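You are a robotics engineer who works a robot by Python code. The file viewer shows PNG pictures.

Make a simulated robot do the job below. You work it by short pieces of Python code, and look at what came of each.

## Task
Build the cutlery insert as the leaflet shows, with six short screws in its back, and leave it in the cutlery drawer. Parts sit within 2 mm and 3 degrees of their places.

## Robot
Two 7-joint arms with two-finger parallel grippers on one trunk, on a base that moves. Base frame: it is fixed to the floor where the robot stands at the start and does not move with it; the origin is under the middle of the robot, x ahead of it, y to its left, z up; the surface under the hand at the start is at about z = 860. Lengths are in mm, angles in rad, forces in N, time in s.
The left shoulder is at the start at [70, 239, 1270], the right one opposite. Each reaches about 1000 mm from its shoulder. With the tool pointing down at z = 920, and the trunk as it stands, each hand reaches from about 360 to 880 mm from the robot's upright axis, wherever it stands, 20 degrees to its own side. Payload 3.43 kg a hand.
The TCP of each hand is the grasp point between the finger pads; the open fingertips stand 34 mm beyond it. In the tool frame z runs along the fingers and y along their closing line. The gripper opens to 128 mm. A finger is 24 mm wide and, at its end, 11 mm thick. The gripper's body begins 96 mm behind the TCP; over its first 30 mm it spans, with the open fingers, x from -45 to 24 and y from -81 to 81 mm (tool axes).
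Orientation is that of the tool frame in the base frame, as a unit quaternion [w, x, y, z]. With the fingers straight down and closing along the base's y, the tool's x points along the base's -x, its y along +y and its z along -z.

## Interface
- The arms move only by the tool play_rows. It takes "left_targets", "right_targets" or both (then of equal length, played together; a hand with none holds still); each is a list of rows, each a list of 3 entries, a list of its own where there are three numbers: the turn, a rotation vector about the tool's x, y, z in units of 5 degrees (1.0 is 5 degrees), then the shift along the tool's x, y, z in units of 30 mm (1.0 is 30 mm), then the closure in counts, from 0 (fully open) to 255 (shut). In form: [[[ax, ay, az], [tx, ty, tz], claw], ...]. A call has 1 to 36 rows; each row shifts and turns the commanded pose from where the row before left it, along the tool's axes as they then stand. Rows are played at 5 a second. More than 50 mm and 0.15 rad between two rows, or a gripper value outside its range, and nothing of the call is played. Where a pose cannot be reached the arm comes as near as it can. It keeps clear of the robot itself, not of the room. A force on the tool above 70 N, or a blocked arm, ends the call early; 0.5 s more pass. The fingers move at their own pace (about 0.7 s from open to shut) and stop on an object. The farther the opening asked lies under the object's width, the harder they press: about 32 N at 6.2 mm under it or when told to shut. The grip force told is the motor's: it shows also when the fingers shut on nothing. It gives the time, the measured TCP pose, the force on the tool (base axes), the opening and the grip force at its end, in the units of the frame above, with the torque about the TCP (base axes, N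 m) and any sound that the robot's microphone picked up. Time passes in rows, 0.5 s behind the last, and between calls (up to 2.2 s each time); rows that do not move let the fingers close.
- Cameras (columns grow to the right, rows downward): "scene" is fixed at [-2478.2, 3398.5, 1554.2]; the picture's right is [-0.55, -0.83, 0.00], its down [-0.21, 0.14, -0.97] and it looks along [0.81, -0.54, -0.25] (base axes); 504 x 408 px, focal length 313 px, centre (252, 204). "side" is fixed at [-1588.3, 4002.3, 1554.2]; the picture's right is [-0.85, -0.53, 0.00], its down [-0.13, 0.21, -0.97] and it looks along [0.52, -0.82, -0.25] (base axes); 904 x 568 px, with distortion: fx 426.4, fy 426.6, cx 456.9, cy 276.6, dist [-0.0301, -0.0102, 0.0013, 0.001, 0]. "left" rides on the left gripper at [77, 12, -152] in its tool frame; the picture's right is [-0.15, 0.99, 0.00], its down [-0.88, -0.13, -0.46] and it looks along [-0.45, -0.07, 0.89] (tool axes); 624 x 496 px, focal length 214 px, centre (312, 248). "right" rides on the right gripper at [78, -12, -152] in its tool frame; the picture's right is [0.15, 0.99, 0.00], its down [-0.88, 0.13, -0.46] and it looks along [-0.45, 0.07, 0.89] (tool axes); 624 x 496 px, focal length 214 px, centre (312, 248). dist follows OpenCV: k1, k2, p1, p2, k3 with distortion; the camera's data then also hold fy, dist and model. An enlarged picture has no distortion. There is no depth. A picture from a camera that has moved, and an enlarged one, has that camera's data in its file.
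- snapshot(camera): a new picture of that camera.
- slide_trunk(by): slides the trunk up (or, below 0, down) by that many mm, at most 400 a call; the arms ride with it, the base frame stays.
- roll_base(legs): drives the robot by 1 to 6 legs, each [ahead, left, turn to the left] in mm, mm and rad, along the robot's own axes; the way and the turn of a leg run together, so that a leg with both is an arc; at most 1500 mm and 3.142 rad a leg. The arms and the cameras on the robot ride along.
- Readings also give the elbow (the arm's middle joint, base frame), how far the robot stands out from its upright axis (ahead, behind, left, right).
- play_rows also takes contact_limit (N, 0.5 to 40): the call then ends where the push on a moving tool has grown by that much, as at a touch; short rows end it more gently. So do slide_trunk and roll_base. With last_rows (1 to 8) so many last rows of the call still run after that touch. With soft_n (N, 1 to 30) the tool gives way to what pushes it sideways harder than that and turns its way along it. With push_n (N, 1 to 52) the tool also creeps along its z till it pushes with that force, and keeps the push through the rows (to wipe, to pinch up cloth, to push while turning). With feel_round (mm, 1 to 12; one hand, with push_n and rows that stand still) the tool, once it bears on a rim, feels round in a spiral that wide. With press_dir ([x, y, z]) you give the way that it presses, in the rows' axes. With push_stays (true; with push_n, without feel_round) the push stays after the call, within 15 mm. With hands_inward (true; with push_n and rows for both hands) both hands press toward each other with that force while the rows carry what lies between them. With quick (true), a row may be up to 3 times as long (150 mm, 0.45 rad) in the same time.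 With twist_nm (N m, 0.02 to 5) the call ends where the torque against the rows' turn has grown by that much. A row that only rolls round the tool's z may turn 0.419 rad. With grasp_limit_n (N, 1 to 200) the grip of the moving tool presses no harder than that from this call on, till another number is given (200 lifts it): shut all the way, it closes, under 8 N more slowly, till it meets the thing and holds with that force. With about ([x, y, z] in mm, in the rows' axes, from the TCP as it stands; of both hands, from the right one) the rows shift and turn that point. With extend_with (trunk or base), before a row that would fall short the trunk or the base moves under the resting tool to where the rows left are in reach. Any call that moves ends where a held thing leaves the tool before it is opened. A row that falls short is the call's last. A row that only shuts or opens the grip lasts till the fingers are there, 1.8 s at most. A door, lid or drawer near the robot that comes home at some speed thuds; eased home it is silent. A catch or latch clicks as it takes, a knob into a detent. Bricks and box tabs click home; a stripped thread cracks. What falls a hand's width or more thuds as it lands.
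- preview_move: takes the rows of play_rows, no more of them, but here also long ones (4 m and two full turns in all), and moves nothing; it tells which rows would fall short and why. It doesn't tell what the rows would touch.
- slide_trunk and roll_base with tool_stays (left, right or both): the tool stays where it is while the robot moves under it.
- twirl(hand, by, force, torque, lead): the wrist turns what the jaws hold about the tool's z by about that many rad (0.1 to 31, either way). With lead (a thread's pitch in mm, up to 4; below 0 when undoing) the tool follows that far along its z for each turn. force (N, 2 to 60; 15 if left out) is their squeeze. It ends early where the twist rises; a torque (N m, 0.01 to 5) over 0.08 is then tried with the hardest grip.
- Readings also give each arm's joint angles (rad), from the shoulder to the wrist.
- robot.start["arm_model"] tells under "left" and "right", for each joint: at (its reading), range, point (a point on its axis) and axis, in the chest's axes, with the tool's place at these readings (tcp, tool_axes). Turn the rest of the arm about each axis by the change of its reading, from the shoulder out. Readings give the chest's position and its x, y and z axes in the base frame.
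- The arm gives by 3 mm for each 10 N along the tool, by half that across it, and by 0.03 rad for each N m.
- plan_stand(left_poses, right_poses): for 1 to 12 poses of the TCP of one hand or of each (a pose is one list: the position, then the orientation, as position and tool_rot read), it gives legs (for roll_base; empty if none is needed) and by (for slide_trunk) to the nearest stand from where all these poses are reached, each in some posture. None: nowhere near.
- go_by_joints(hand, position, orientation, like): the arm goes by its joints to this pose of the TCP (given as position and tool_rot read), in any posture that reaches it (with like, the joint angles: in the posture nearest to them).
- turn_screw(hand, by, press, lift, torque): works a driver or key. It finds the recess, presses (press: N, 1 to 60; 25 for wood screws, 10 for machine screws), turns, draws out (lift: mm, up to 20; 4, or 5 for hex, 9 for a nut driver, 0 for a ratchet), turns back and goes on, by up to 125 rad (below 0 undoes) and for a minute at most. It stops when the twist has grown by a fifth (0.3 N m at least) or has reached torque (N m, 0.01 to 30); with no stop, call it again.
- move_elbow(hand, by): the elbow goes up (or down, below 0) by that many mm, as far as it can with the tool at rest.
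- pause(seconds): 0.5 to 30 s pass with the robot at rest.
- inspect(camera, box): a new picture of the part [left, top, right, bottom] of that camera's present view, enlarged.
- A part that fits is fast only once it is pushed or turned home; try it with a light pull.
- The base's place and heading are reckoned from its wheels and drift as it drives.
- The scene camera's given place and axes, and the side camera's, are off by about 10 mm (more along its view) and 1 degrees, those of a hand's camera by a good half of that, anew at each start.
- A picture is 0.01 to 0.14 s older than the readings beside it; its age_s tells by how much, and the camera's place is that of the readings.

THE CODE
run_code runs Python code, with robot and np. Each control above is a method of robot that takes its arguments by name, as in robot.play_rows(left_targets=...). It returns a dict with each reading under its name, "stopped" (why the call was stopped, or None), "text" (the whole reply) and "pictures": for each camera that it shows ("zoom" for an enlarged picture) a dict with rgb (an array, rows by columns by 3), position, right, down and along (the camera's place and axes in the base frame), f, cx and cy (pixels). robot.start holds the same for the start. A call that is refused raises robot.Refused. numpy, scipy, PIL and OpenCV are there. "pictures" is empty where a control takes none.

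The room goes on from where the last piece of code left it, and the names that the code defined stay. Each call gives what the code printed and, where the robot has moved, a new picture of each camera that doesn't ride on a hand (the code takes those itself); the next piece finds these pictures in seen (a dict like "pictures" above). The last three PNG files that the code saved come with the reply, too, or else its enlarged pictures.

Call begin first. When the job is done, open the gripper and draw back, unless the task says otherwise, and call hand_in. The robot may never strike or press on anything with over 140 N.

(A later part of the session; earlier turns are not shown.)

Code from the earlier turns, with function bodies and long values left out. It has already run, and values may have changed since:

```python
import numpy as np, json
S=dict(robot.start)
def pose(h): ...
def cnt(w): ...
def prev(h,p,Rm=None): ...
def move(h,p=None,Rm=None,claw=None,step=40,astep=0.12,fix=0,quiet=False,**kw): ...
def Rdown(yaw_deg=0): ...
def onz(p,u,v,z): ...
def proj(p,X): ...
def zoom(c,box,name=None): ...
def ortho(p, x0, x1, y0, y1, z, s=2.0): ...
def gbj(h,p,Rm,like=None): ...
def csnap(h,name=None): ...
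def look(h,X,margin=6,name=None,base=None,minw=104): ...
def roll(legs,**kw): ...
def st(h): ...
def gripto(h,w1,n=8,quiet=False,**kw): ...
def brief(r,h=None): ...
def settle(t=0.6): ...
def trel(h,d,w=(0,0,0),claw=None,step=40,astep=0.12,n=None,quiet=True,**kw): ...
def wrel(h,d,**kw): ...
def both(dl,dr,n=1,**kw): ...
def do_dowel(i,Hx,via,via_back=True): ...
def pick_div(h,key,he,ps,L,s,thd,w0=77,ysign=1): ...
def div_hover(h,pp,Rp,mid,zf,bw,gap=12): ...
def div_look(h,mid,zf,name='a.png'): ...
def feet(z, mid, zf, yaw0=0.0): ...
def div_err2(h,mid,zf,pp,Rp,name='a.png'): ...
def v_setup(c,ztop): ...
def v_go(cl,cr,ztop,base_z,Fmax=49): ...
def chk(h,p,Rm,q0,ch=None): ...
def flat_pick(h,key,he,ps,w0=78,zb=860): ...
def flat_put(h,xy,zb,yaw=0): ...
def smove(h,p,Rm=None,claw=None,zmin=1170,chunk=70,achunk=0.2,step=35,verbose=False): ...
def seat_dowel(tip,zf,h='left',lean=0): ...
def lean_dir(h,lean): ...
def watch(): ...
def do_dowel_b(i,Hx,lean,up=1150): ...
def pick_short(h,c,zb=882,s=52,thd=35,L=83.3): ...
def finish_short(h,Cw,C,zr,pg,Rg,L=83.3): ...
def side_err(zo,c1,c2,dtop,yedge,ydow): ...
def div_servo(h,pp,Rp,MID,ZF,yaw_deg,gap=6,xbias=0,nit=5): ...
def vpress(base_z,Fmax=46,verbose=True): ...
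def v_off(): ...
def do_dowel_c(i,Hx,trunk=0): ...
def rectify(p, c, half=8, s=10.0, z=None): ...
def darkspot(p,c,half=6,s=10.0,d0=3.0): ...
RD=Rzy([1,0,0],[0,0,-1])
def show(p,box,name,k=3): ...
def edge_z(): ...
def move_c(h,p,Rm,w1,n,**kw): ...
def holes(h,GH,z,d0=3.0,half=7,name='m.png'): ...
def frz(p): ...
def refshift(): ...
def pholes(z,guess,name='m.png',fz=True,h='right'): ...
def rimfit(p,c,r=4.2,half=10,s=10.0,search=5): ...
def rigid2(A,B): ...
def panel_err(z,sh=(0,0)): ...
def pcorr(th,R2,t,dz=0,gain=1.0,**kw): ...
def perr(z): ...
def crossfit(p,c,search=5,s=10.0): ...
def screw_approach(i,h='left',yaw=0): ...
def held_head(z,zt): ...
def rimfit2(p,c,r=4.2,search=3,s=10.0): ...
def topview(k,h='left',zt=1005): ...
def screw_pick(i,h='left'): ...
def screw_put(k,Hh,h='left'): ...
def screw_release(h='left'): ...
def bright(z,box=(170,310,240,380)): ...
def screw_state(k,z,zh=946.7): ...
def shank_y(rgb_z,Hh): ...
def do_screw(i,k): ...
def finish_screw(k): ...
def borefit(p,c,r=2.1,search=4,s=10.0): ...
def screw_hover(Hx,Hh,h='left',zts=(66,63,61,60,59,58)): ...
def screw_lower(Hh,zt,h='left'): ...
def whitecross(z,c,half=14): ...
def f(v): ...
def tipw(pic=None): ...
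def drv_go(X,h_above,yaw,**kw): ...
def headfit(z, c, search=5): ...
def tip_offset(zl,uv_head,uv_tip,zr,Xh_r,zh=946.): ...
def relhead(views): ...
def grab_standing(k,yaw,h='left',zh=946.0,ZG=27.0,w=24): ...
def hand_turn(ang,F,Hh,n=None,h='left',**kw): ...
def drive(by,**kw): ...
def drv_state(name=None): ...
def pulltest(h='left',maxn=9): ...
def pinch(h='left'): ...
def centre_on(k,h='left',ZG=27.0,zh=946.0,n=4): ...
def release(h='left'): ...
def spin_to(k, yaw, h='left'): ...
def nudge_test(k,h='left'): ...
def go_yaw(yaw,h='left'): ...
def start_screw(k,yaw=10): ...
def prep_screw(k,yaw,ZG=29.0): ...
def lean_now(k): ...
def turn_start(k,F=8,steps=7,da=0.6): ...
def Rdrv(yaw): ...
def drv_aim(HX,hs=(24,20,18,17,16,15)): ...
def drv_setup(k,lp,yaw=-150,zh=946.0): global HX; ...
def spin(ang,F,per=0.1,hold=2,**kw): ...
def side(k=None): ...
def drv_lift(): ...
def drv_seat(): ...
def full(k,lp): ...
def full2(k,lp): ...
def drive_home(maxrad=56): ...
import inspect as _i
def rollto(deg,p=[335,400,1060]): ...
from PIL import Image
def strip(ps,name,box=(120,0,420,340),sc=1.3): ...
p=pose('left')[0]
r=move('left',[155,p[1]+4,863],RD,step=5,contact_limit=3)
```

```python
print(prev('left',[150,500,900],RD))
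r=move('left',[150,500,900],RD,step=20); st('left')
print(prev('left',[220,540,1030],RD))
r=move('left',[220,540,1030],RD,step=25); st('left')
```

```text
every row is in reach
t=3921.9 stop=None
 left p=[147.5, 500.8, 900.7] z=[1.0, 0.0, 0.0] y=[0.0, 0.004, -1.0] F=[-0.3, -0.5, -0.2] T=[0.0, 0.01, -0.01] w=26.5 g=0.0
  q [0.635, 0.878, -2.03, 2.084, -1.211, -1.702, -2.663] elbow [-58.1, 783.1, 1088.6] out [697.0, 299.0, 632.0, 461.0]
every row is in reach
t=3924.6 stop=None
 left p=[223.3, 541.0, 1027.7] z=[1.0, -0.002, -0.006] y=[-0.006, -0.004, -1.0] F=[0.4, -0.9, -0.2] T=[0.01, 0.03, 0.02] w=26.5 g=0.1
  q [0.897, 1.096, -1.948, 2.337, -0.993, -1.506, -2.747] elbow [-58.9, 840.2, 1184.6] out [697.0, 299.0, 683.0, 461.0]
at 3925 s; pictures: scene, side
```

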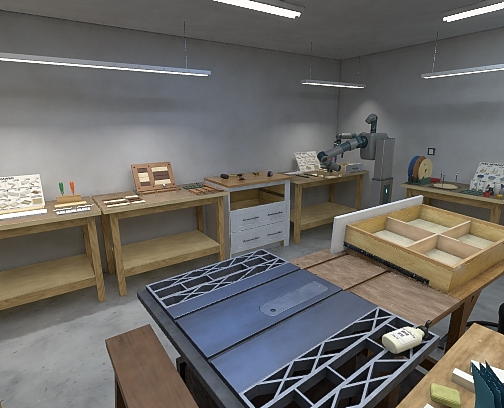

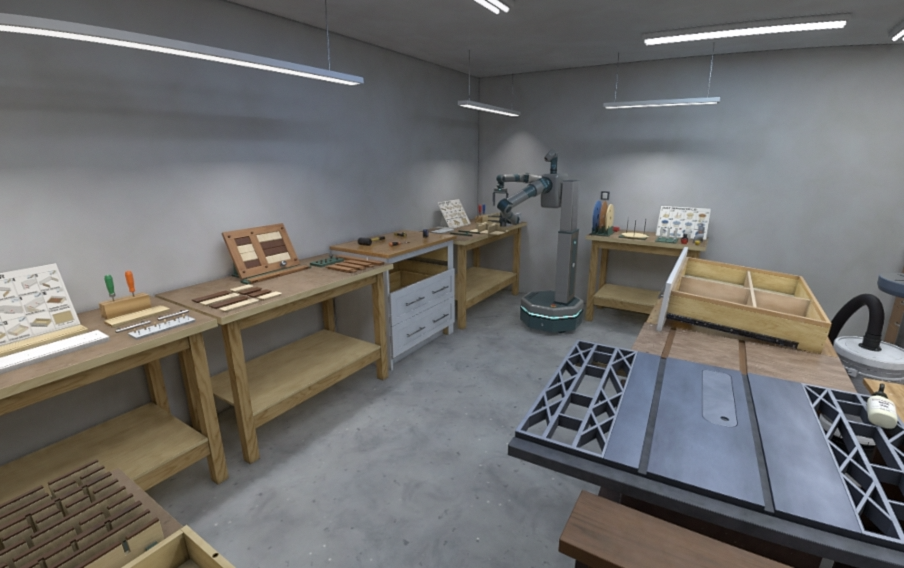

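```python
r=trel('left',[0,0,0],w=[0,0,-np.pi/2],astep=0.14); r=trel('left',[0,0,0],w=[0,0,-np.pi/2],astep=0.14,quiet=False); st('left')
r=gbj('left',[220,560,1150],Rdown(0),like=[2.047,1.127,-1.883,1.93,1.798,-1.611,0.773]); brief(r,'left'); st('left')
```

```text
t=3930.5 stop=None
 left p=[224.1, 541.4, 1029.7] z=[1.0, -0.004, -0.008] y=[0.008, 0.004, 1.0] F=[0.7, -0.4, 1.3] T=[-0.03, 0.0, -0.02] w=26.5 g=0.1
  q [0.56, 1.124, -1.527, 2.342, -1.007, -1.344, 0.288] elbow [-109.2, 844.8, 1154.4] out [697.0, 299.0, 681.0, 461.0]
t=3935.3 stop=None
 left p=[219.6, 560.4, 1150.9] z=[0.002, -0.002, -1.0] y=[0.0, 1.0, -0.002] F=[-0.1, -0.3, 0.1] T=[0.01, 0.0, 0.04] w=26.5 g=0.1
[1.883, 1.047, -1.819, 2.098, 1.714, -1.513, 1.012] [9.5, 826.5, 1404.3]
t=3935.3 stop=None
 left p=[219.6, 560.4, 1150.9] z=[0.002, -0.002, -1.0] y=[0.0, 1.0, -0.002] F=[-0.1, -0.3, 0.1] T=[0.01, 0.0, 0.04] w=26.5 g=0.1
  q [1.883, 1.047, -1.819, 2.098, 1.714, -1.513, 1.012] elbow [9.5, 826.5, 1404.3] out [697.0, 299.0, 673.0, 461.0]
at 3935 s; pictures: scene, side
```

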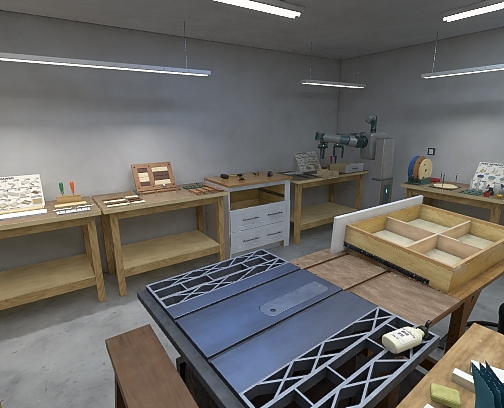

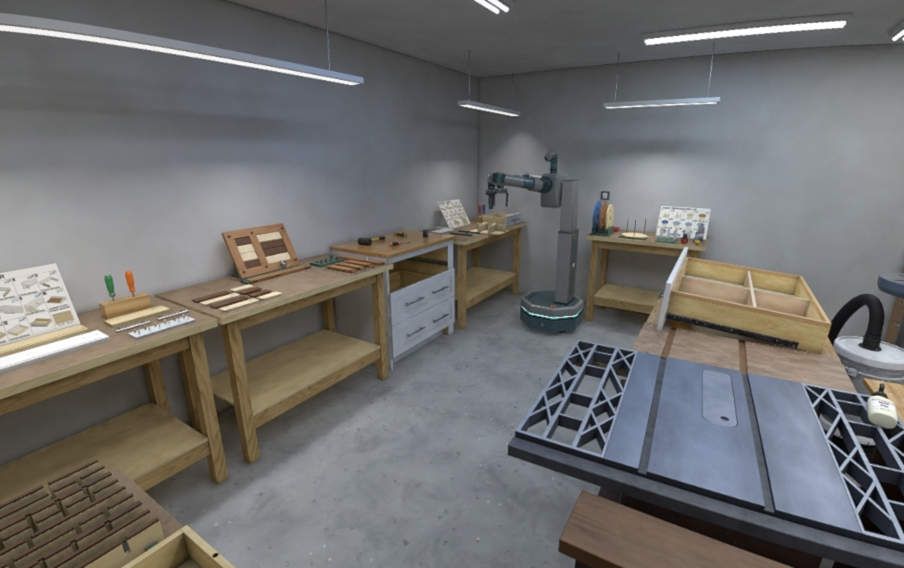

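```python
r=roll([[220,-135,-0.016]])
print(r['text'][:900])
st('right'); st('left')
```

```text
t=3938.2 stop=None
 left p=[439.1, 415.7, 1149.3] z=[-0.002, -0.004, -1.0] y=[0.018, 1.0, -0.004] F=[0.7, -0.3, -0.6] T=[-0.03, 0.0, 0.03] w=26.5 g=0.0
 right p=[544.1, 3.3, 1132.1] z=[0.0, 0.003, -1.0] y=[1.0, -0.017, -0.0] F=[0.3, -0.5, 0.0] T=[0.04, 0.01, 0.01] w=128.2 g=0.1
[-71.8, 90.0, 0.002] [697.0, 299.0, 673.0, 461.0]
t: 3938.2
left_position: [439.1, 415.7, 1149.3]
left_tool_rot: [-0.001, 0.009, 1.0, -0.002]
left_force: [0.7, -0.3, -0.6]
left_wrist_torque: [-0.03, 0.0, 0.03]
left_width: 26.5
left_gripper_force: 0.0
left_joint angles: [1.881, 1.047, -1.819, 2.096, 1.714, -1.513, 1.011]
left_elbow: [233.1, 687.3, 1401.6]
right_position: [544.1, 3.3, 1132.1]
right_tool_rot: [-0.001, 0.713, 0.701, 0.001]
right_force: [0.3, -0.5, 0.0]
right_wrist_torque: [0.04, 0.01, 0.01]
right_width: 128.2
right_gripper_force: 0.1
right_joint angles: [1.649, 0.447, -1.592, 1.686, -1.503, 1.573, -0.323]
right_elbow: [396.4, -305.6, 1370.1]
trunk travel left (down, up): [-816.0, 124.0]
robot x, y, heading: [-71.8, 90.0, 0.002]
stands out: [697.0, 299.0, 673.0, 461.0]
chest position: [-65.1, 94.1, 1335.1]
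chest axes: [[1.0, -0.0041, -0.0041], [0.0041, 1.0, -0.0011], [0.0041, 0.0011, 1.0]]
stops so far: 2
  q [1.649, 0.447, -1.592, 1.686, -1.503, 1.573, -0.323] elbow [396.4, -305.6, 1370.1] out [697.0, 299.0, 673.0, 461.0]
  q [1.881, 1.047, -1.819, 2.096, 1.714, -1.513, 1.011] elbow [233.1, 687.3, 1401.6] out [697.0, 299.0, 673.0, 461.0]
at 3938 s; pictures: scene, side
```

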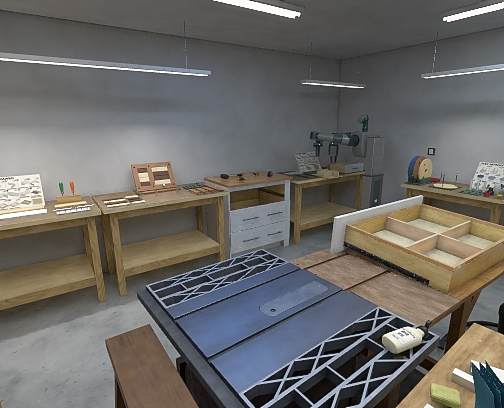

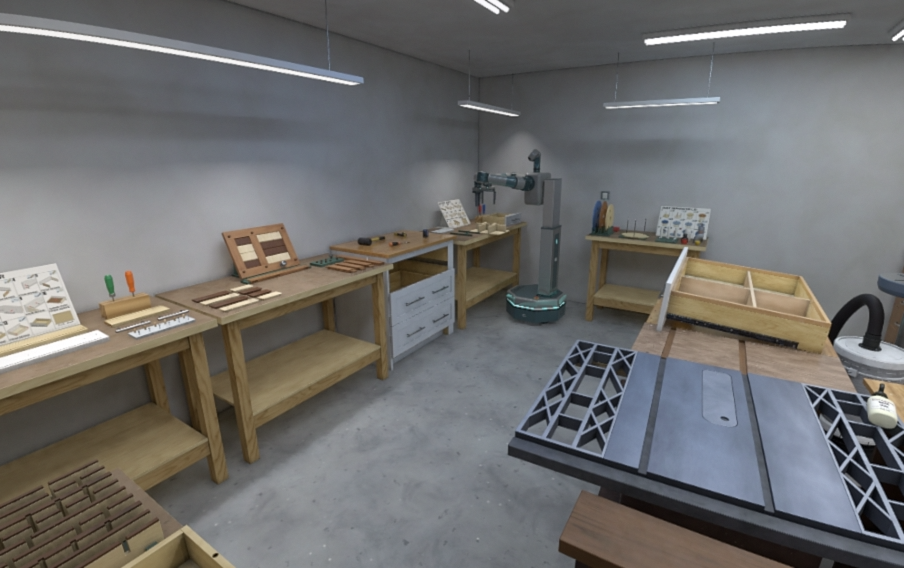

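```python
pl=csnap('left'); pr=csnap('right','a.png')
# leaflet rectified from the right camera
A=np.array([772,-24,860.]);B=np.array([772,390,860.]);T=np.array([925,0,1140.])
print([proj(pl,x) for x in (A,B)],[proj(pr,x) for x in (A,B)])
z=zoom('right',[400,60,624,300],'b.png')
```

```text
[array([182.46, 327.83]), array([325.86, 306.97])] [array([414.81, 216.1 ]), array([529.17, -99.23])]
at 3938 s; pictures: a.png, b.png
```

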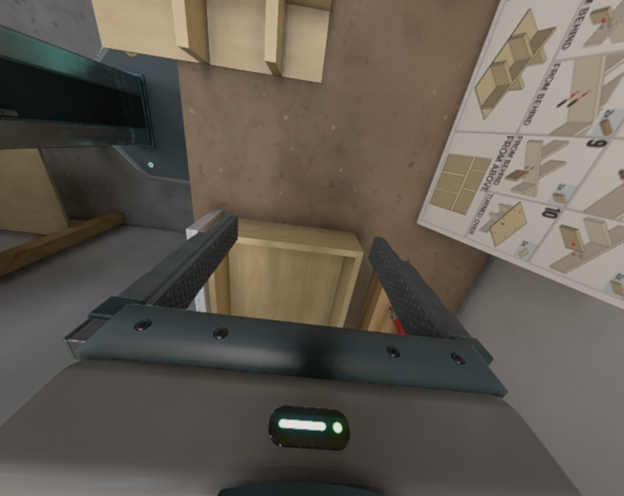

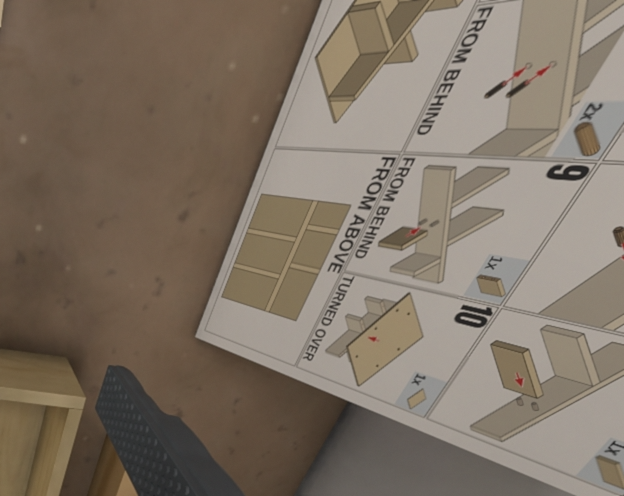

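```python
smove('right',[505,-200,1150],Rdown(-90),verbose=True); st('right')
pr=csnap('right','a.png')
```

```text
[531.7, -66.6, 1136.8] [365.5, -366.6, 1360.5]
[515.9, -133.8, 1144.0] [331.9, -422.2, 1364.7]
right elbow [324.2, -409.7, 1427.4] [1.897, 0.731, -1.881, 1.857, -1.365, 1.417, -0.494] None {}
[507.5, -198.5, 1151.7] [284.3, -454.1, 1423.1]
  q [1.923, 0.866, -1.899, 1.878, -1.372, 1.45, -0.614] elbow [284.3, -454.1, 1423.1] out [660.0, 299.0, 672.0, 626.0]
at 3944 s; pictures: scene, side, a.png
```

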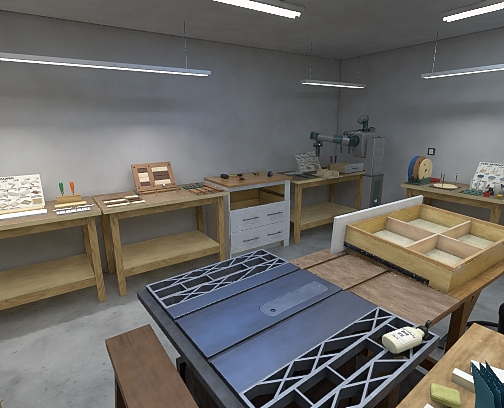

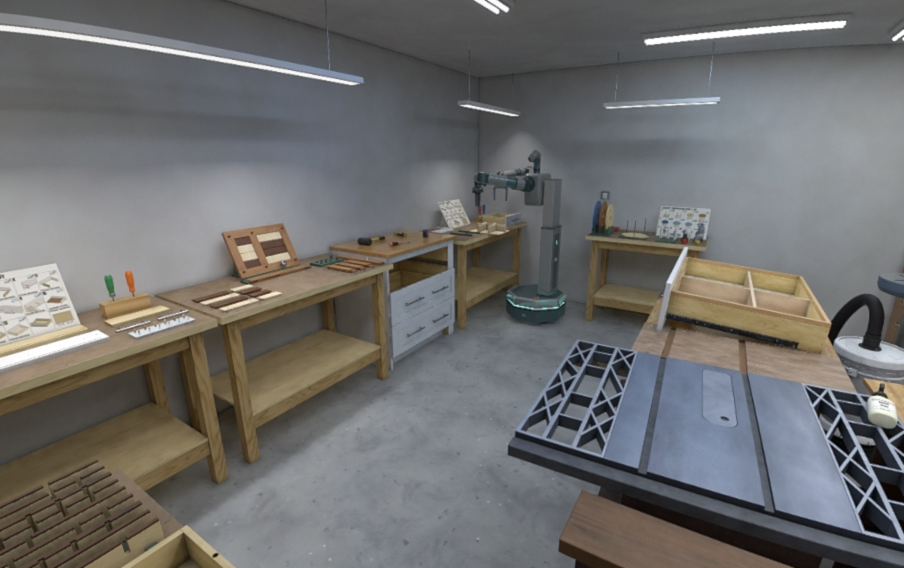

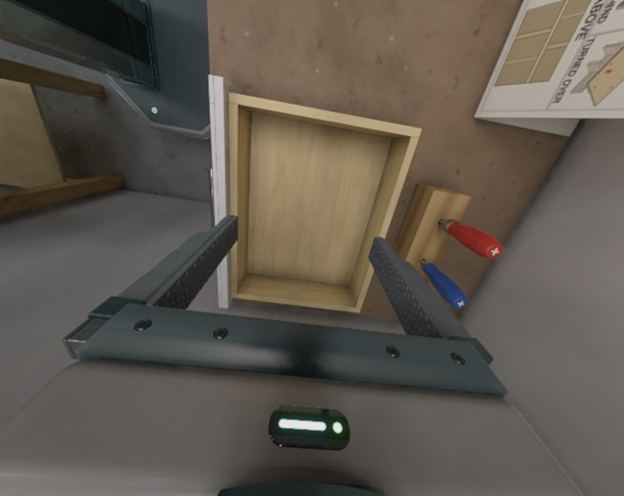

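```python
r=roll([[-55,125,0]])
smove('right',[505,-150,1140],Rdown(-90),verbose=True); st('right')
print(prev('right',[543,-252,900],Rdown(-90)))
```

```text
t=3945.9 stop=None
 left p=[385.5, 541.0, 1149.8] z=[-0.0, -0.004, -1.0] y=[0.018, 1.0, -0.004] F=[-0.3, 0.6, 0.0] T=[-0.05, -0.01, -0.01] w=26.5 g=0.1
 right p=[452.2, -71.6, 1153.1] z=[-0.001, -0.004, -1.0] y=[1.0, -0.0, -0.001] F=[0.3, -0.6, -0.2] T=[-0.08, -0.02, -0.02] w=128.2 g=0.1
[-123.9, 217.2, -0.006] [659.0, 299.0, 674.0, 624.0]
[480.2, -112.0, 1144.4] [223.7, -338.4, 1413.4]
[505.3, -150.3, 1142.9] [222.3, -341.1, 1403.0]
  q [1.874, 0.908, -1.888, 1.648, -1.393, 1.473, -0.876] elbow [222.3, -341.1, 1403.0] out [712.0, 299.0, 671.0, 640.0]
every row is in reach
at 3948 s; pictures: scene, side
```

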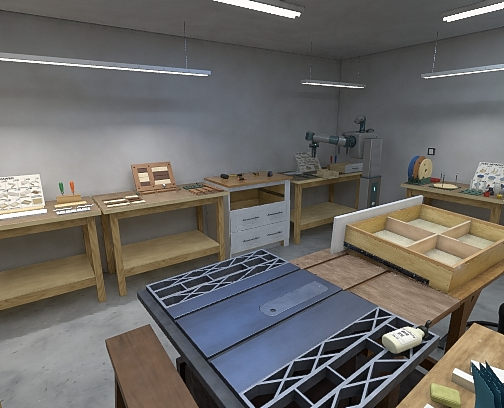

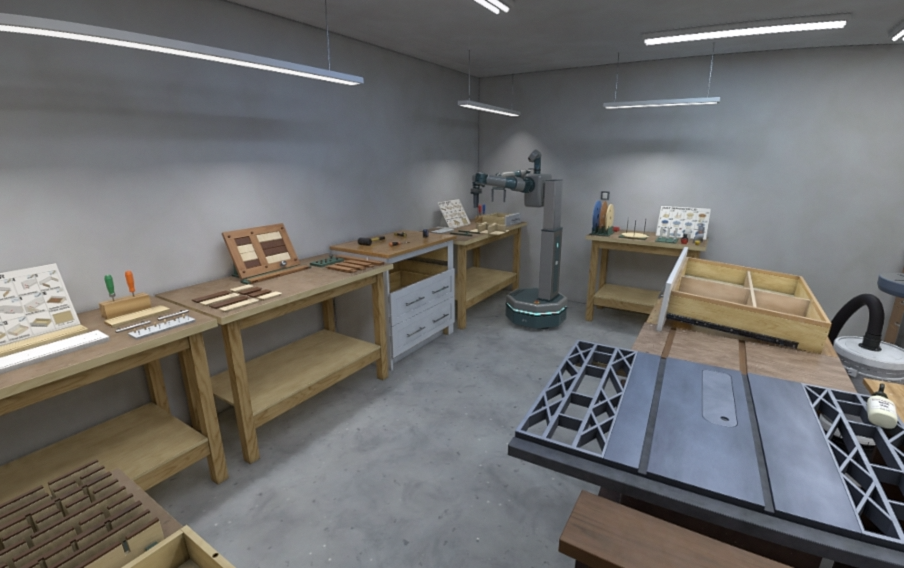

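```python
smove('right',[505,-270,1130],Rdown(-90),claw=cnt(10),verbose=True); st('right')
settle(0.6)
pr=csnap('right','a.png')
```

```text
[504.4, -210.3, 1136.1] [196.1, -361.1, 1397.2]
[504.3, -269.9, 1128.8] [178.3, -374.7, 1389.5]
  q [1.862, 1.038, -1.911, 1.496, -1.424, 1.491, -1.154] elbow [178.3, -374.7, 1389.5] out [697.0, 299.0, 671.0, 670.0]
at 3951 s; pictures: scene, side, a.png
```

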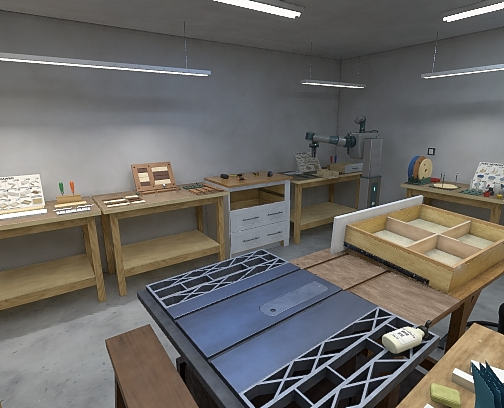

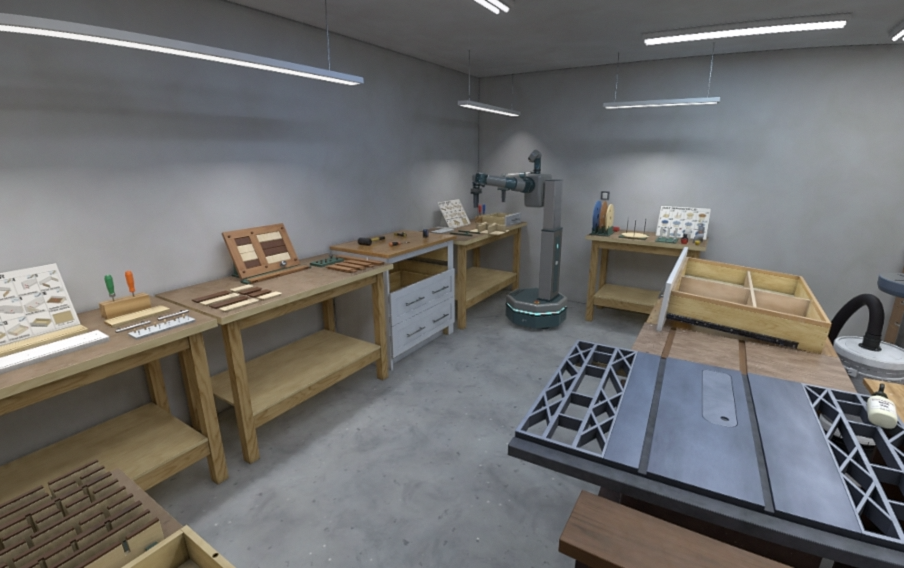

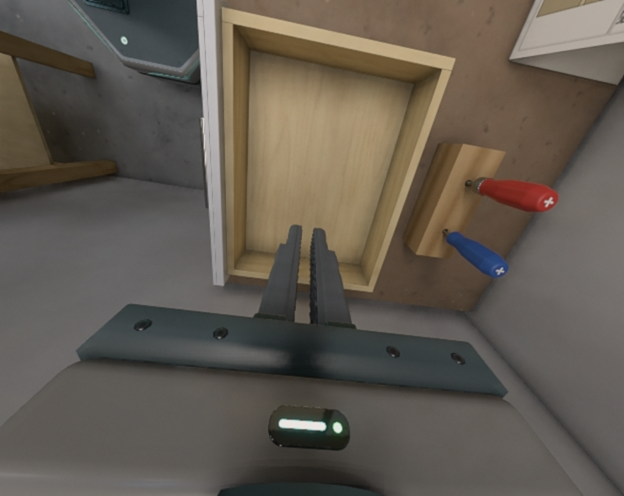

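```python
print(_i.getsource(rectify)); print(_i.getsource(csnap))
for uv in [(233,22),(441,70),(368,286),(234,269)]:
    print(onz(pr,*uv,963))
for uv in [(250,50),(414,83),(361,264),(246,250)]:
    print(onz(pr,*uv,869))
DC=np.array([onz(pr,*uv,963) for uv in [(233,22),(441,70),(368,286),(234,269)]])
def corners_view(h,C,half=20,s=8):
    b=csnap(h); out=[]
    for c in C:
        zr=look(h,[c],margin=10,base=b)
        out.append(zr)
    return out
V1=corners_view('right',DC)
ims=[rectify(v,c,20,8.)[0] for v,c in zip(V1,DC)]
print(type(ims[0]),ims[0].shape)
def tile(ims,name,cols=2):
    ims=[np.asarray(i).astype(np.uint8) for i in ims]
    ims=[np.dstack([i]*3) if i.ndim==2 else i for i in ims]
    rows=[np.hstack(ims[k:k+cols]) for k in range(0,len(ims),cols)]
    Image.fromarray(np.vstack(rows)).save(name)
tile([ims[1],ims[2],ims[0],ims[3]],'a.png')
```

```text
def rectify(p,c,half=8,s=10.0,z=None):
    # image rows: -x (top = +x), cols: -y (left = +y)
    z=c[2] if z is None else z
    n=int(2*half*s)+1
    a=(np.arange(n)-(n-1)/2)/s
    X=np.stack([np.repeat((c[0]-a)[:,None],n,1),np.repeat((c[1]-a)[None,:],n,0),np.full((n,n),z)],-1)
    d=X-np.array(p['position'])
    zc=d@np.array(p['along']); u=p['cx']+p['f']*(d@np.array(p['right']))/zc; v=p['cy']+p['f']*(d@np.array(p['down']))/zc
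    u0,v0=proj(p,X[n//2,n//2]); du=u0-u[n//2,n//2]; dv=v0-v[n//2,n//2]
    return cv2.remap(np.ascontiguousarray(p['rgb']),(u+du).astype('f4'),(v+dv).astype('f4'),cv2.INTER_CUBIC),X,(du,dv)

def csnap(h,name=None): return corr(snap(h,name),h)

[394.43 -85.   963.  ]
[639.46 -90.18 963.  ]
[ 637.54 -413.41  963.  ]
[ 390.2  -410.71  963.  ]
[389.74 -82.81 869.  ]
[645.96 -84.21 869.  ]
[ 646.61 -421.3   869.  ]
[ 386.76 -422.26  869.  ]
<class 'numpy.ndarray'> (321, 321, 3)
at 3951 s; pictures: a.png
```

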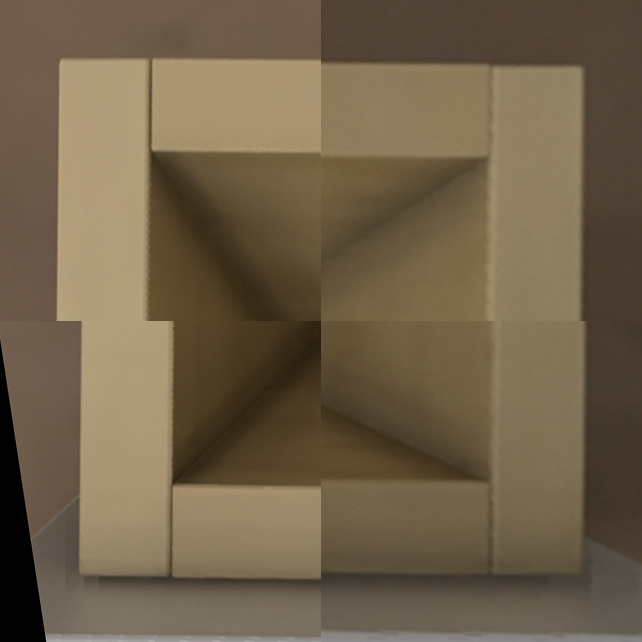

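```python
C1=np.array([[393.9,-86.5,963],[640.46,-89.06,963],[637.9,-414.4,963],[390.3,-411.7,963]])
cam1=np.array(V1[0]['position'])
def atz(C,cam,z): return cam+(C-cam)*((z-cam[2])/(C[:,2:3]-cam[2]))
for zz in (940,945,948,950,955):
    Q=atz(C1,cam1,zz); print(zz,np.linalg.norm(Q[1]-Q[0]),np.linalg.norm(Q[2]-Q[3]),np.linalg.norm(Q[3]-Q[0]),np.linalg.norm(Q[2]-Q[1]))
G=atz(C1,cam1,948)
smove('right',[500,-120,1110],Rdown(-90)); settle(0.6)
pr=csnap('right','b.png')
V2=corners_view('right',G)
ims=[rectify(v,c,20,8.)[0] for v,c in zip(V2,G)]
tile([ims[1],ims[2],ims[0],ims[3]],'a.png'); print(G)
```

```text
940 264.0750209651386 265.1903727512043 348.303982025124 348.443365959453
945 260.2702967799391 261.369578867705 343.28570888679786 343.42308461367116
948 257.9874622688195 259.07710253760536 340.2747450038022 340.41091580620196
950 256.4655725947396 257.5487849842055 338.26743574847166 338.4028032678893
955 252.66084840954014 253.72799110070616 333.24916261014545 333.3825219221073
[[ 389.24  -81.91  948.  ]
 [ 647.21  -84.59  948.  ]
 [ 644.54 -424.99  948.  ]
 [ 385.47 -422.17  948.  ]]
at 3955 s; pictures: scene, side, b.png, a.png
```

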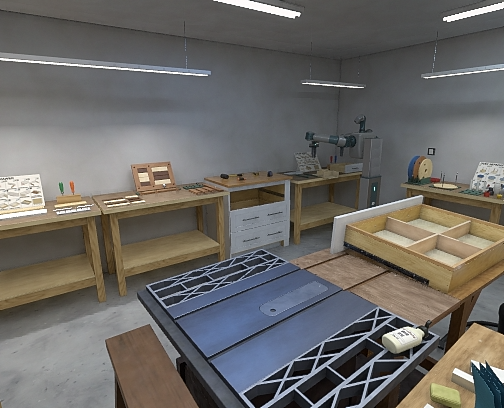

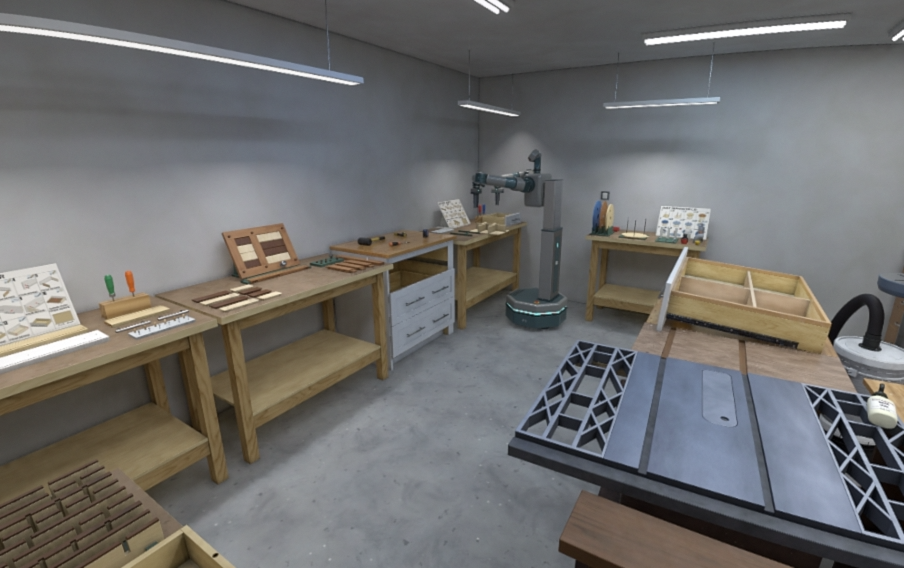

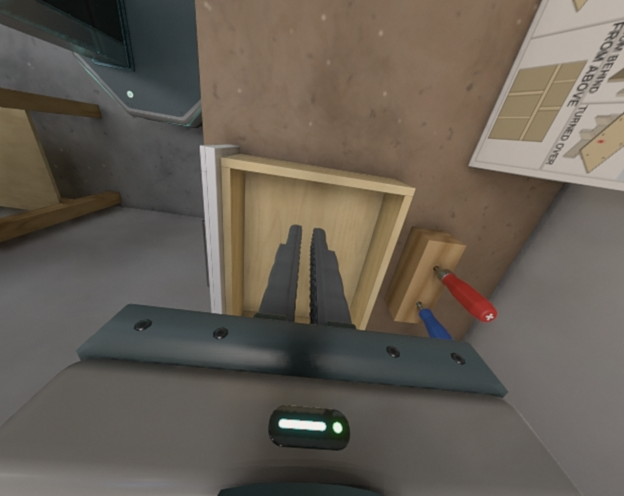

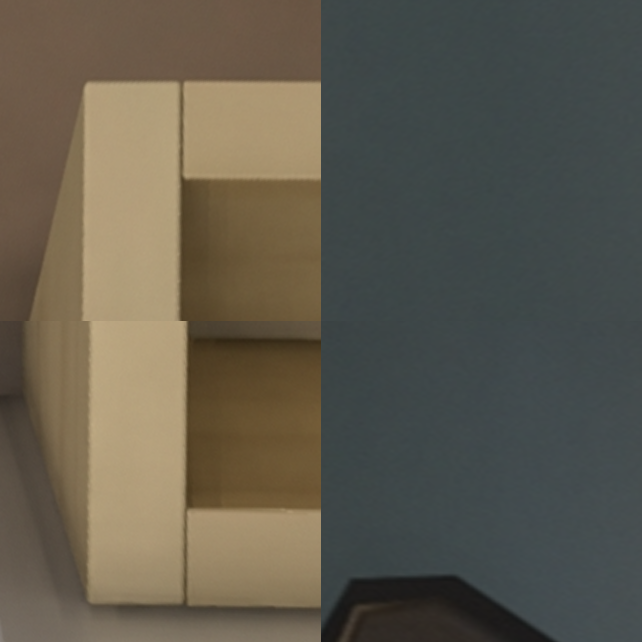

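```python
smove('right',[430,100,1110],Rdown(-135),claw=cnt(44),verbose=True)
smove('right',[385,255,1090],Rdown(-179.9),verbose=True); st('right'); settle(0.6)
pr=csnap('right','a.png')
Image.fromarray(ortho(pr,180,580,140,460,932.5,s=2.0)).save('b.png')
```

```text
[482.9, -63.5, 1110.2] [253.8, -310.2, 1405.1]
[463.6, -9.6, 1112.1] [273.0, -286.4, 1407.8]
[450.9, 45.8, 1108.4] [297.9, -249.5, 1419.2]
[428.6, 100.5, 1110.7] [318.9, -211.2, 1435.0]
[419.9, 137.0, 1105.8] [331.0, -179.2, 1432.0]
[406.8, 178.3, 1100.8] [341.2, -144.1, 1437.5]
[396.9, 217.1, 1095.8] [352.7, -105.9, 1435.3]
[383.5, 255.0, 1089.0] [359.2, -66.4, 1441.1]
  q [1.852, 0.166, -1.918, 1.864, -1.382, 1.213, 1.606] elbow [359.2, -66.4, 1441.1] out [608.0, 299.0, 673.0, 349.0]
at 3966 s; pictures: scene, side, a.png, b.png
```

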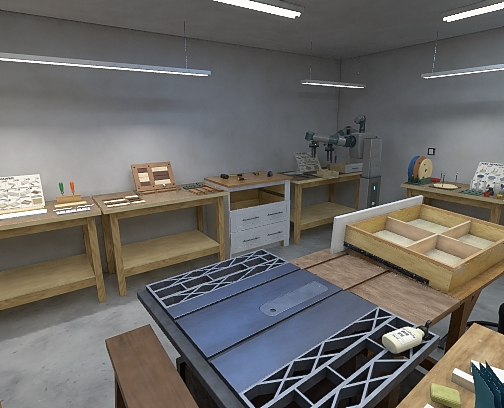

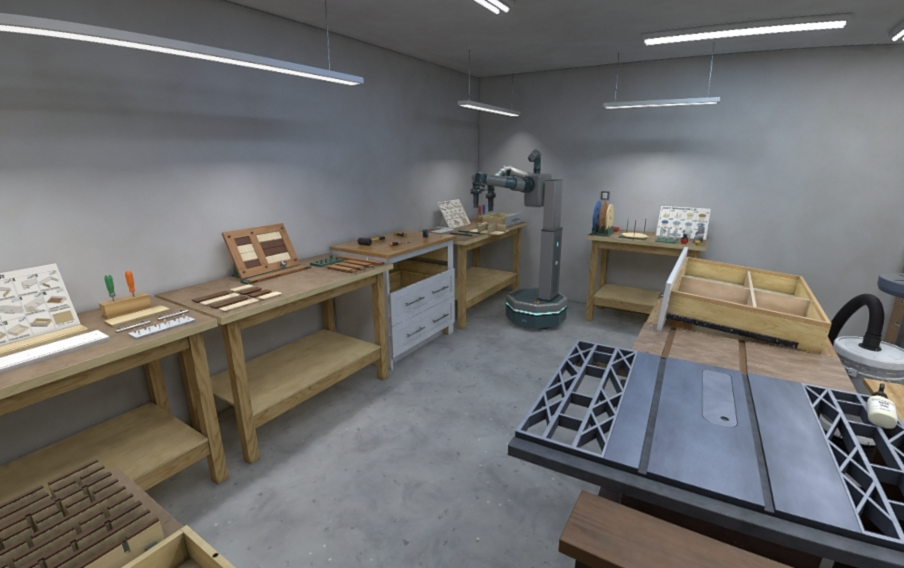

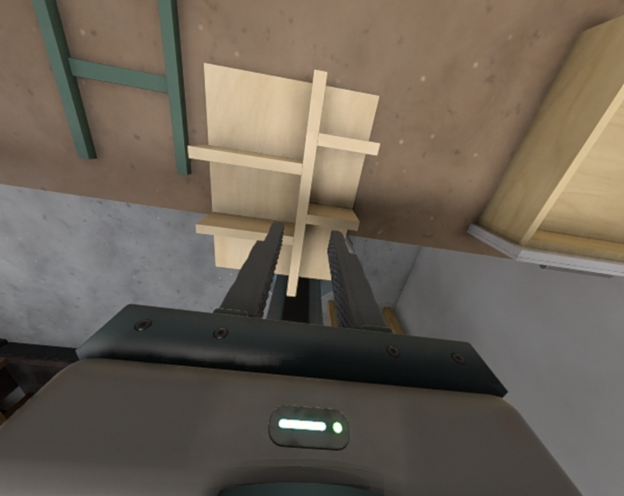

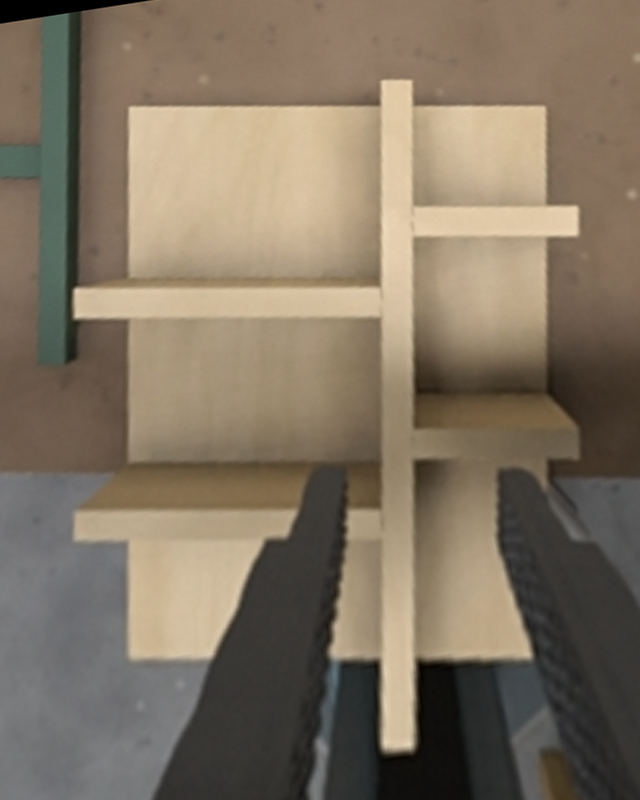

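```python
r=move('right',[382,261.5,975],Rdown(-179.9),step=15,fix=1); st('right'); settle(0.6)
pr=csnap('right','a.png')
zr=look('right',[[340,300,932.5],[440,220,932.5]],margin=4)
im,X,_=rectify(zr,np.array([390,261.5,932.5]),50,6.)
Image.fromarray(im).save('b.png'); print(pose('right'))
```

```text
t=3969.1 stop=None
 right p=[382.2, 260.9, 974.4] z=[0.0, 0.002, -1.0] y=[-0.002, -1.0, -0.002] F=[0.0, -0.3, 0.2] T=[0.02, -0.05, -0.03] w=43.5 g=0.0
  q [1.682, 0.112, -2.039, 1.808, -1.573, 1.101, 1.667] elbow [371.3, -45.9, 1363.7] out [607.0, 299.0, 673.0, 330.0]
(array([382.1, 261. , 974.6]), array([[ 1.,  0.,  0.],
       [ 0., -1.,  0.],
       [ 0., -0., -1.]]))
at 3970 s; pictures: scene, side, a.png, b.png
```

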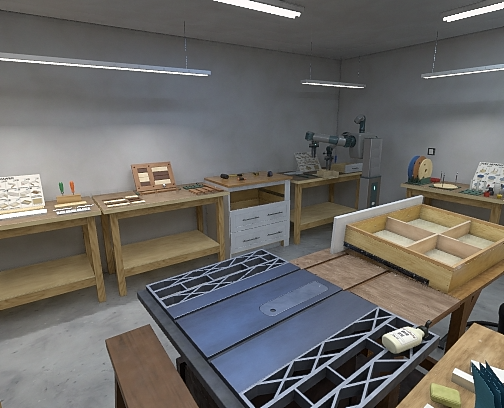

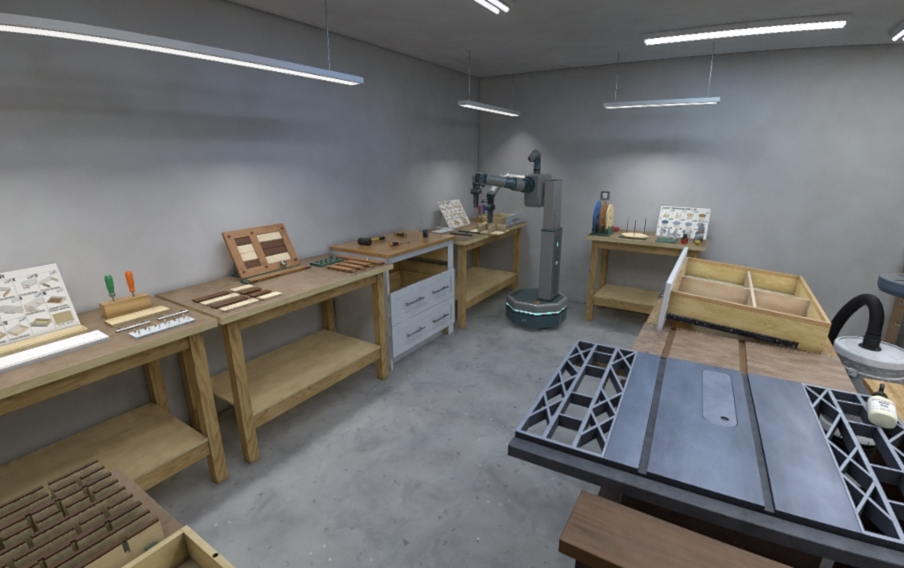

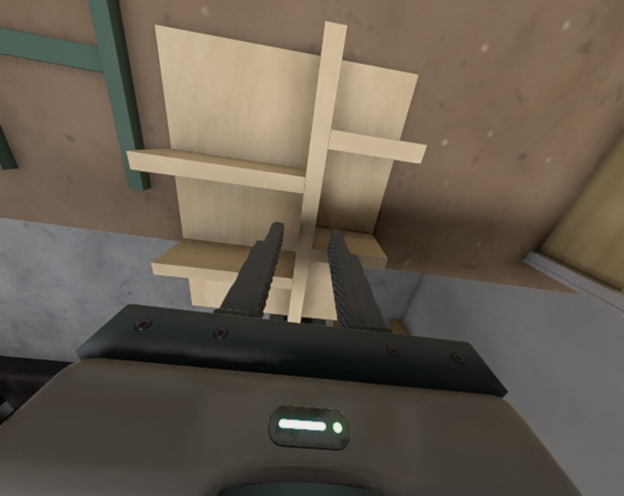

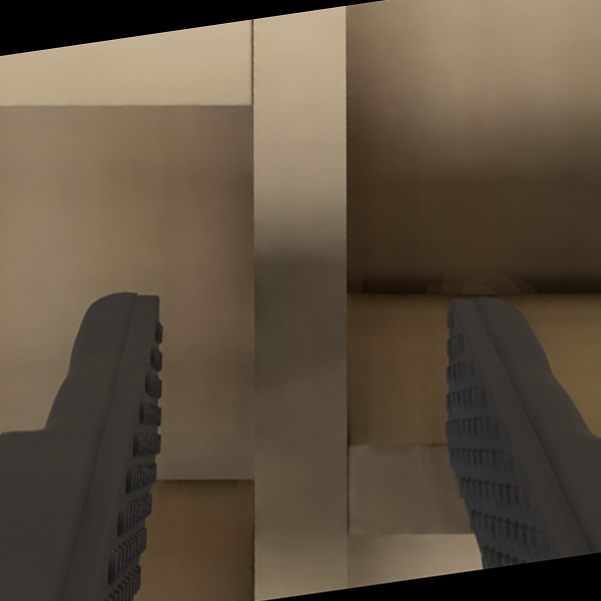

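```python
r=move('right',[381.5,261.4,909],Rdown(-179.9),step=5,contact_limit=3); print(r['stopped'])
assert not r['stopped']
r=gripto('right',13,8,grasp_limit_n=200); r=gripto('right',0,4)
settle(0.8); print(S['right_mean force'],pose('right'))
pr=csnap('right','a.png')
```

```text
t=3973.3 stop=None
 right p=[384.7, 260.3, 908.0] z=[0.0, 0.002, -1.0] y=[0.0, -1.0, -0.002] F=[0.6, -1.1, 0.8] T=[-0.01, -0.01, -0.01] w=43.5 g=0.2
None
t=3975.5 stop=None
 right p=[384.9, 261.0, 908.7] z=[-0.002, 0.002, -1.0] y=[0.006, -1.0, -0.002] F=[0.3, 0.0, 0.9] T=[0.01, -0.02, 0.18] w=15.1 g=9.4
 extra {'left_mean force': [0.28, 0.06, 0.01], 'right_mean force': [0.04, 0.26, -0.19]}
t=3977.0 stop=None
 right p=[385.0, 261.0, 908.7] z=[-0.004, 0.002, -1.0] y=[0.006, -1.0, -0.002] F=[-2.6, 0.4, 0.5] T=[-0.13, -0.37, 0.07] w=14.7 g=27.0
 extra {'left_mean force': [-0.22, -0.02, -0.02], 'right_mean force': [-1.25, -0.8, 0.25]}
[-1.59, -0.67, -0.19] (array([385.1, 261. , 908.7]), array([[ 1.  ,  0.01, -0.  ],
       [ 0.01, -1.  ,  0.  ],
       [-0.  , -0.  , -1.  ]]))
at 3978 s; pictures: scene, side, a.png
```

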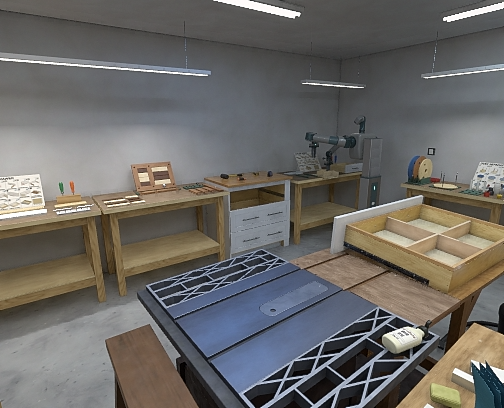

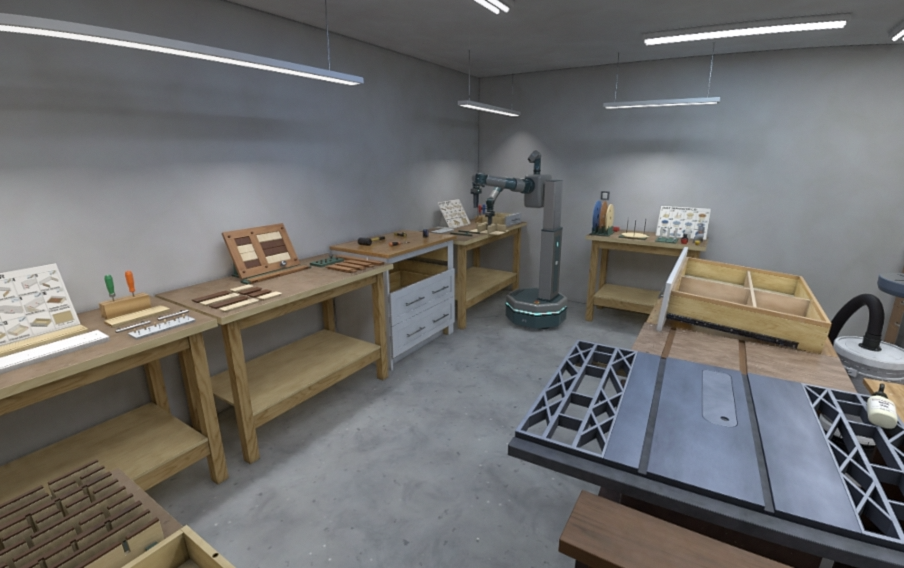

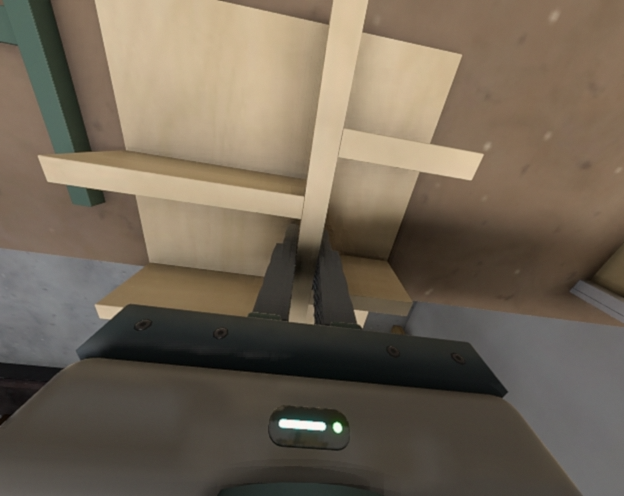

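```python
g0=csnap('right'); pG,RG=pose('right')
for uv in [(461,55),(387,259),(149,263),(39,156),(46,181),(483,154),(474,180)]:
    print(uv,onz(g0,*uv,866),onz(g0,*uv,932.5))
r=wrel('right',[0,0,25],step=3,quiet=False)
settle(0.8); print(S['right_mean force'])
g1=csnap('right','a.png')
strip([g0,g1],'b.png',box=(0,0,624,340),sc=1.0)
```

```text
(461, 55) [539.76 170.47 866.  ] [516.59 203.33 932.5 ]
(387, 259) [366.86 170.67 866.  ] [400.69 203.47 932.5 ]
(149, 263) [322.94 426.78 866.  ] [371.25 375.15 932.5 ]
(39, 156) [420.58 500.   866.  ] [436.7  424.23 932.5 ]
(46, 181) [399.07 502.47 866.  ] [422.29 425.89 932.5 ]
(483, 154) [480.67 120.77 866.  ] [476.98 170.02 932.5 ]
(474, 180) [459.08 117.74 866.  ] [462.51 167.99 932.5 ]
t=3980.0 stop=None
 right p=[384.1, 260.6, 934.9] z=[0.0, 0.004, -1.0] y=[-0.002, -1.0, -0.004] F=[-0.1, -0.6, -8.1] T=[-0.19, -0.04, -0.03] w=14.6 g=28.0
[0.22, 0.11, -8.66]
at 3981 s; pictures: scene, side, a.png, b.png
```

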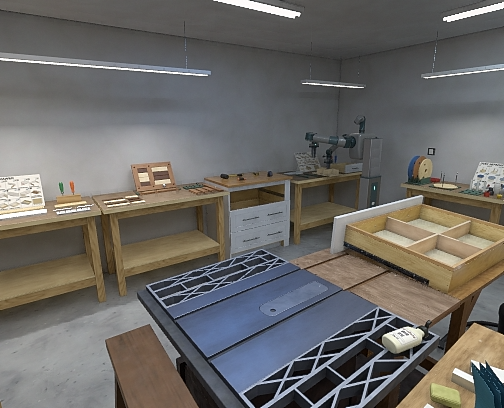

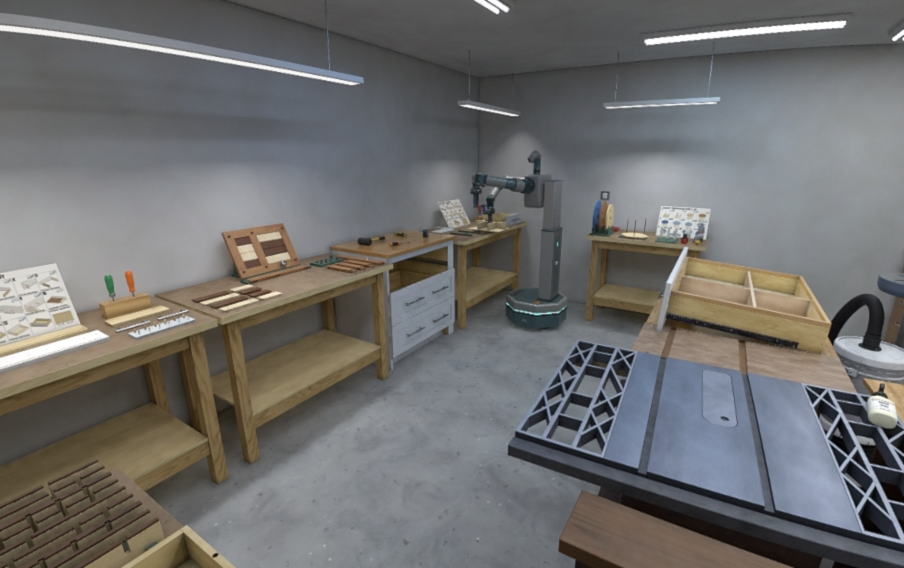

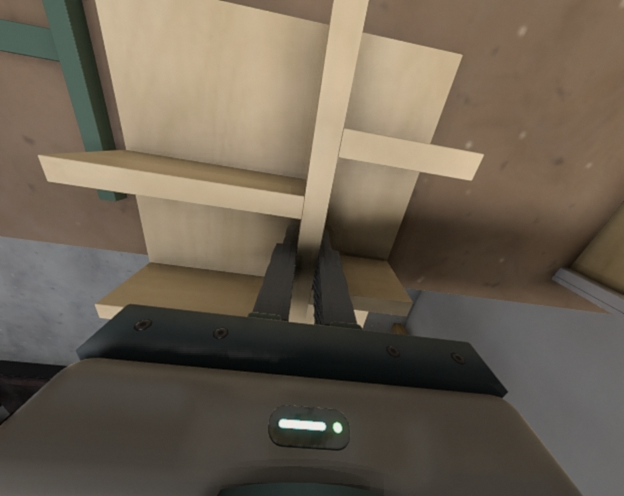

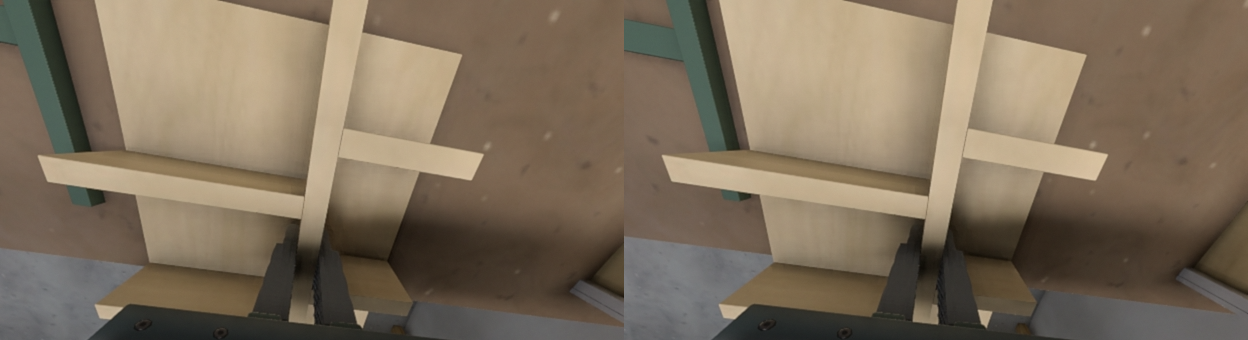

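```python
r=move('right',[385,255,1055],Rdown(-179.9),step=12); st('right')
smove('right',[450,60,1058],Rdown(-135),chunk=70,achunk=0.2,step=14,verbose=True)
smove('right',[530,-130,1058],Rdown(-90.5),chunk=70,achunk=0.2,step=14,verbose=True); st('right')
g2=csnap('right','a.png'); z=zoom('side',[440,180,540,243],'c.png')
```

```text
t=3983.5 stop=None
 right p=[386.0, 256.3, 1051.8] z=[-0.0, -0.004, -1.0] y=[-0.002, -1.0, 0.004] F=[0.4, 0.5, -8.2] T=[-0.23, -0.03, 0.03] w=14.6 g=27.9
  q [1.815, 0.152, -1.953, 1.852, -1.424, 1.182, 1.62] elbow [361.0, -59.1, 1419.1] out [611.0, 299.0, 673.0, 344.0]
[402.1, 208.6, 1053.2] [357.8, -105.2, 1415.8]
[417.3, 159.0, 1055.8] [348.4, -151.3, 1409.2]
[433.9, 108.4, 1056.5] [327.6, -195.5, 1410.5]
[452.4, 58.3, 1058.1] [308.4, -233.7, 1405.0]
[474.3, 12.8, 1058.0] [297.2, -258.3, 1399.6]
[486.3, -35.7, 1058.9] [277.0, -289.7, 1394.1]
[512.2, -82.8, 1058.3] [263.6, -303.3, 1388.0]
[531.8, -128.5, 1057.9] [253.5, -318.6, 1378.6]
  q [1.761, 0.817, -1.97, 1.569, -1.438, 1.311, -0.86] elbow [253.5, -318.6, 1378.6] out [722.0, 299.0, 671.0, 616.0]
at 3995 s; pictures: scene, side, a.png, c.png
```

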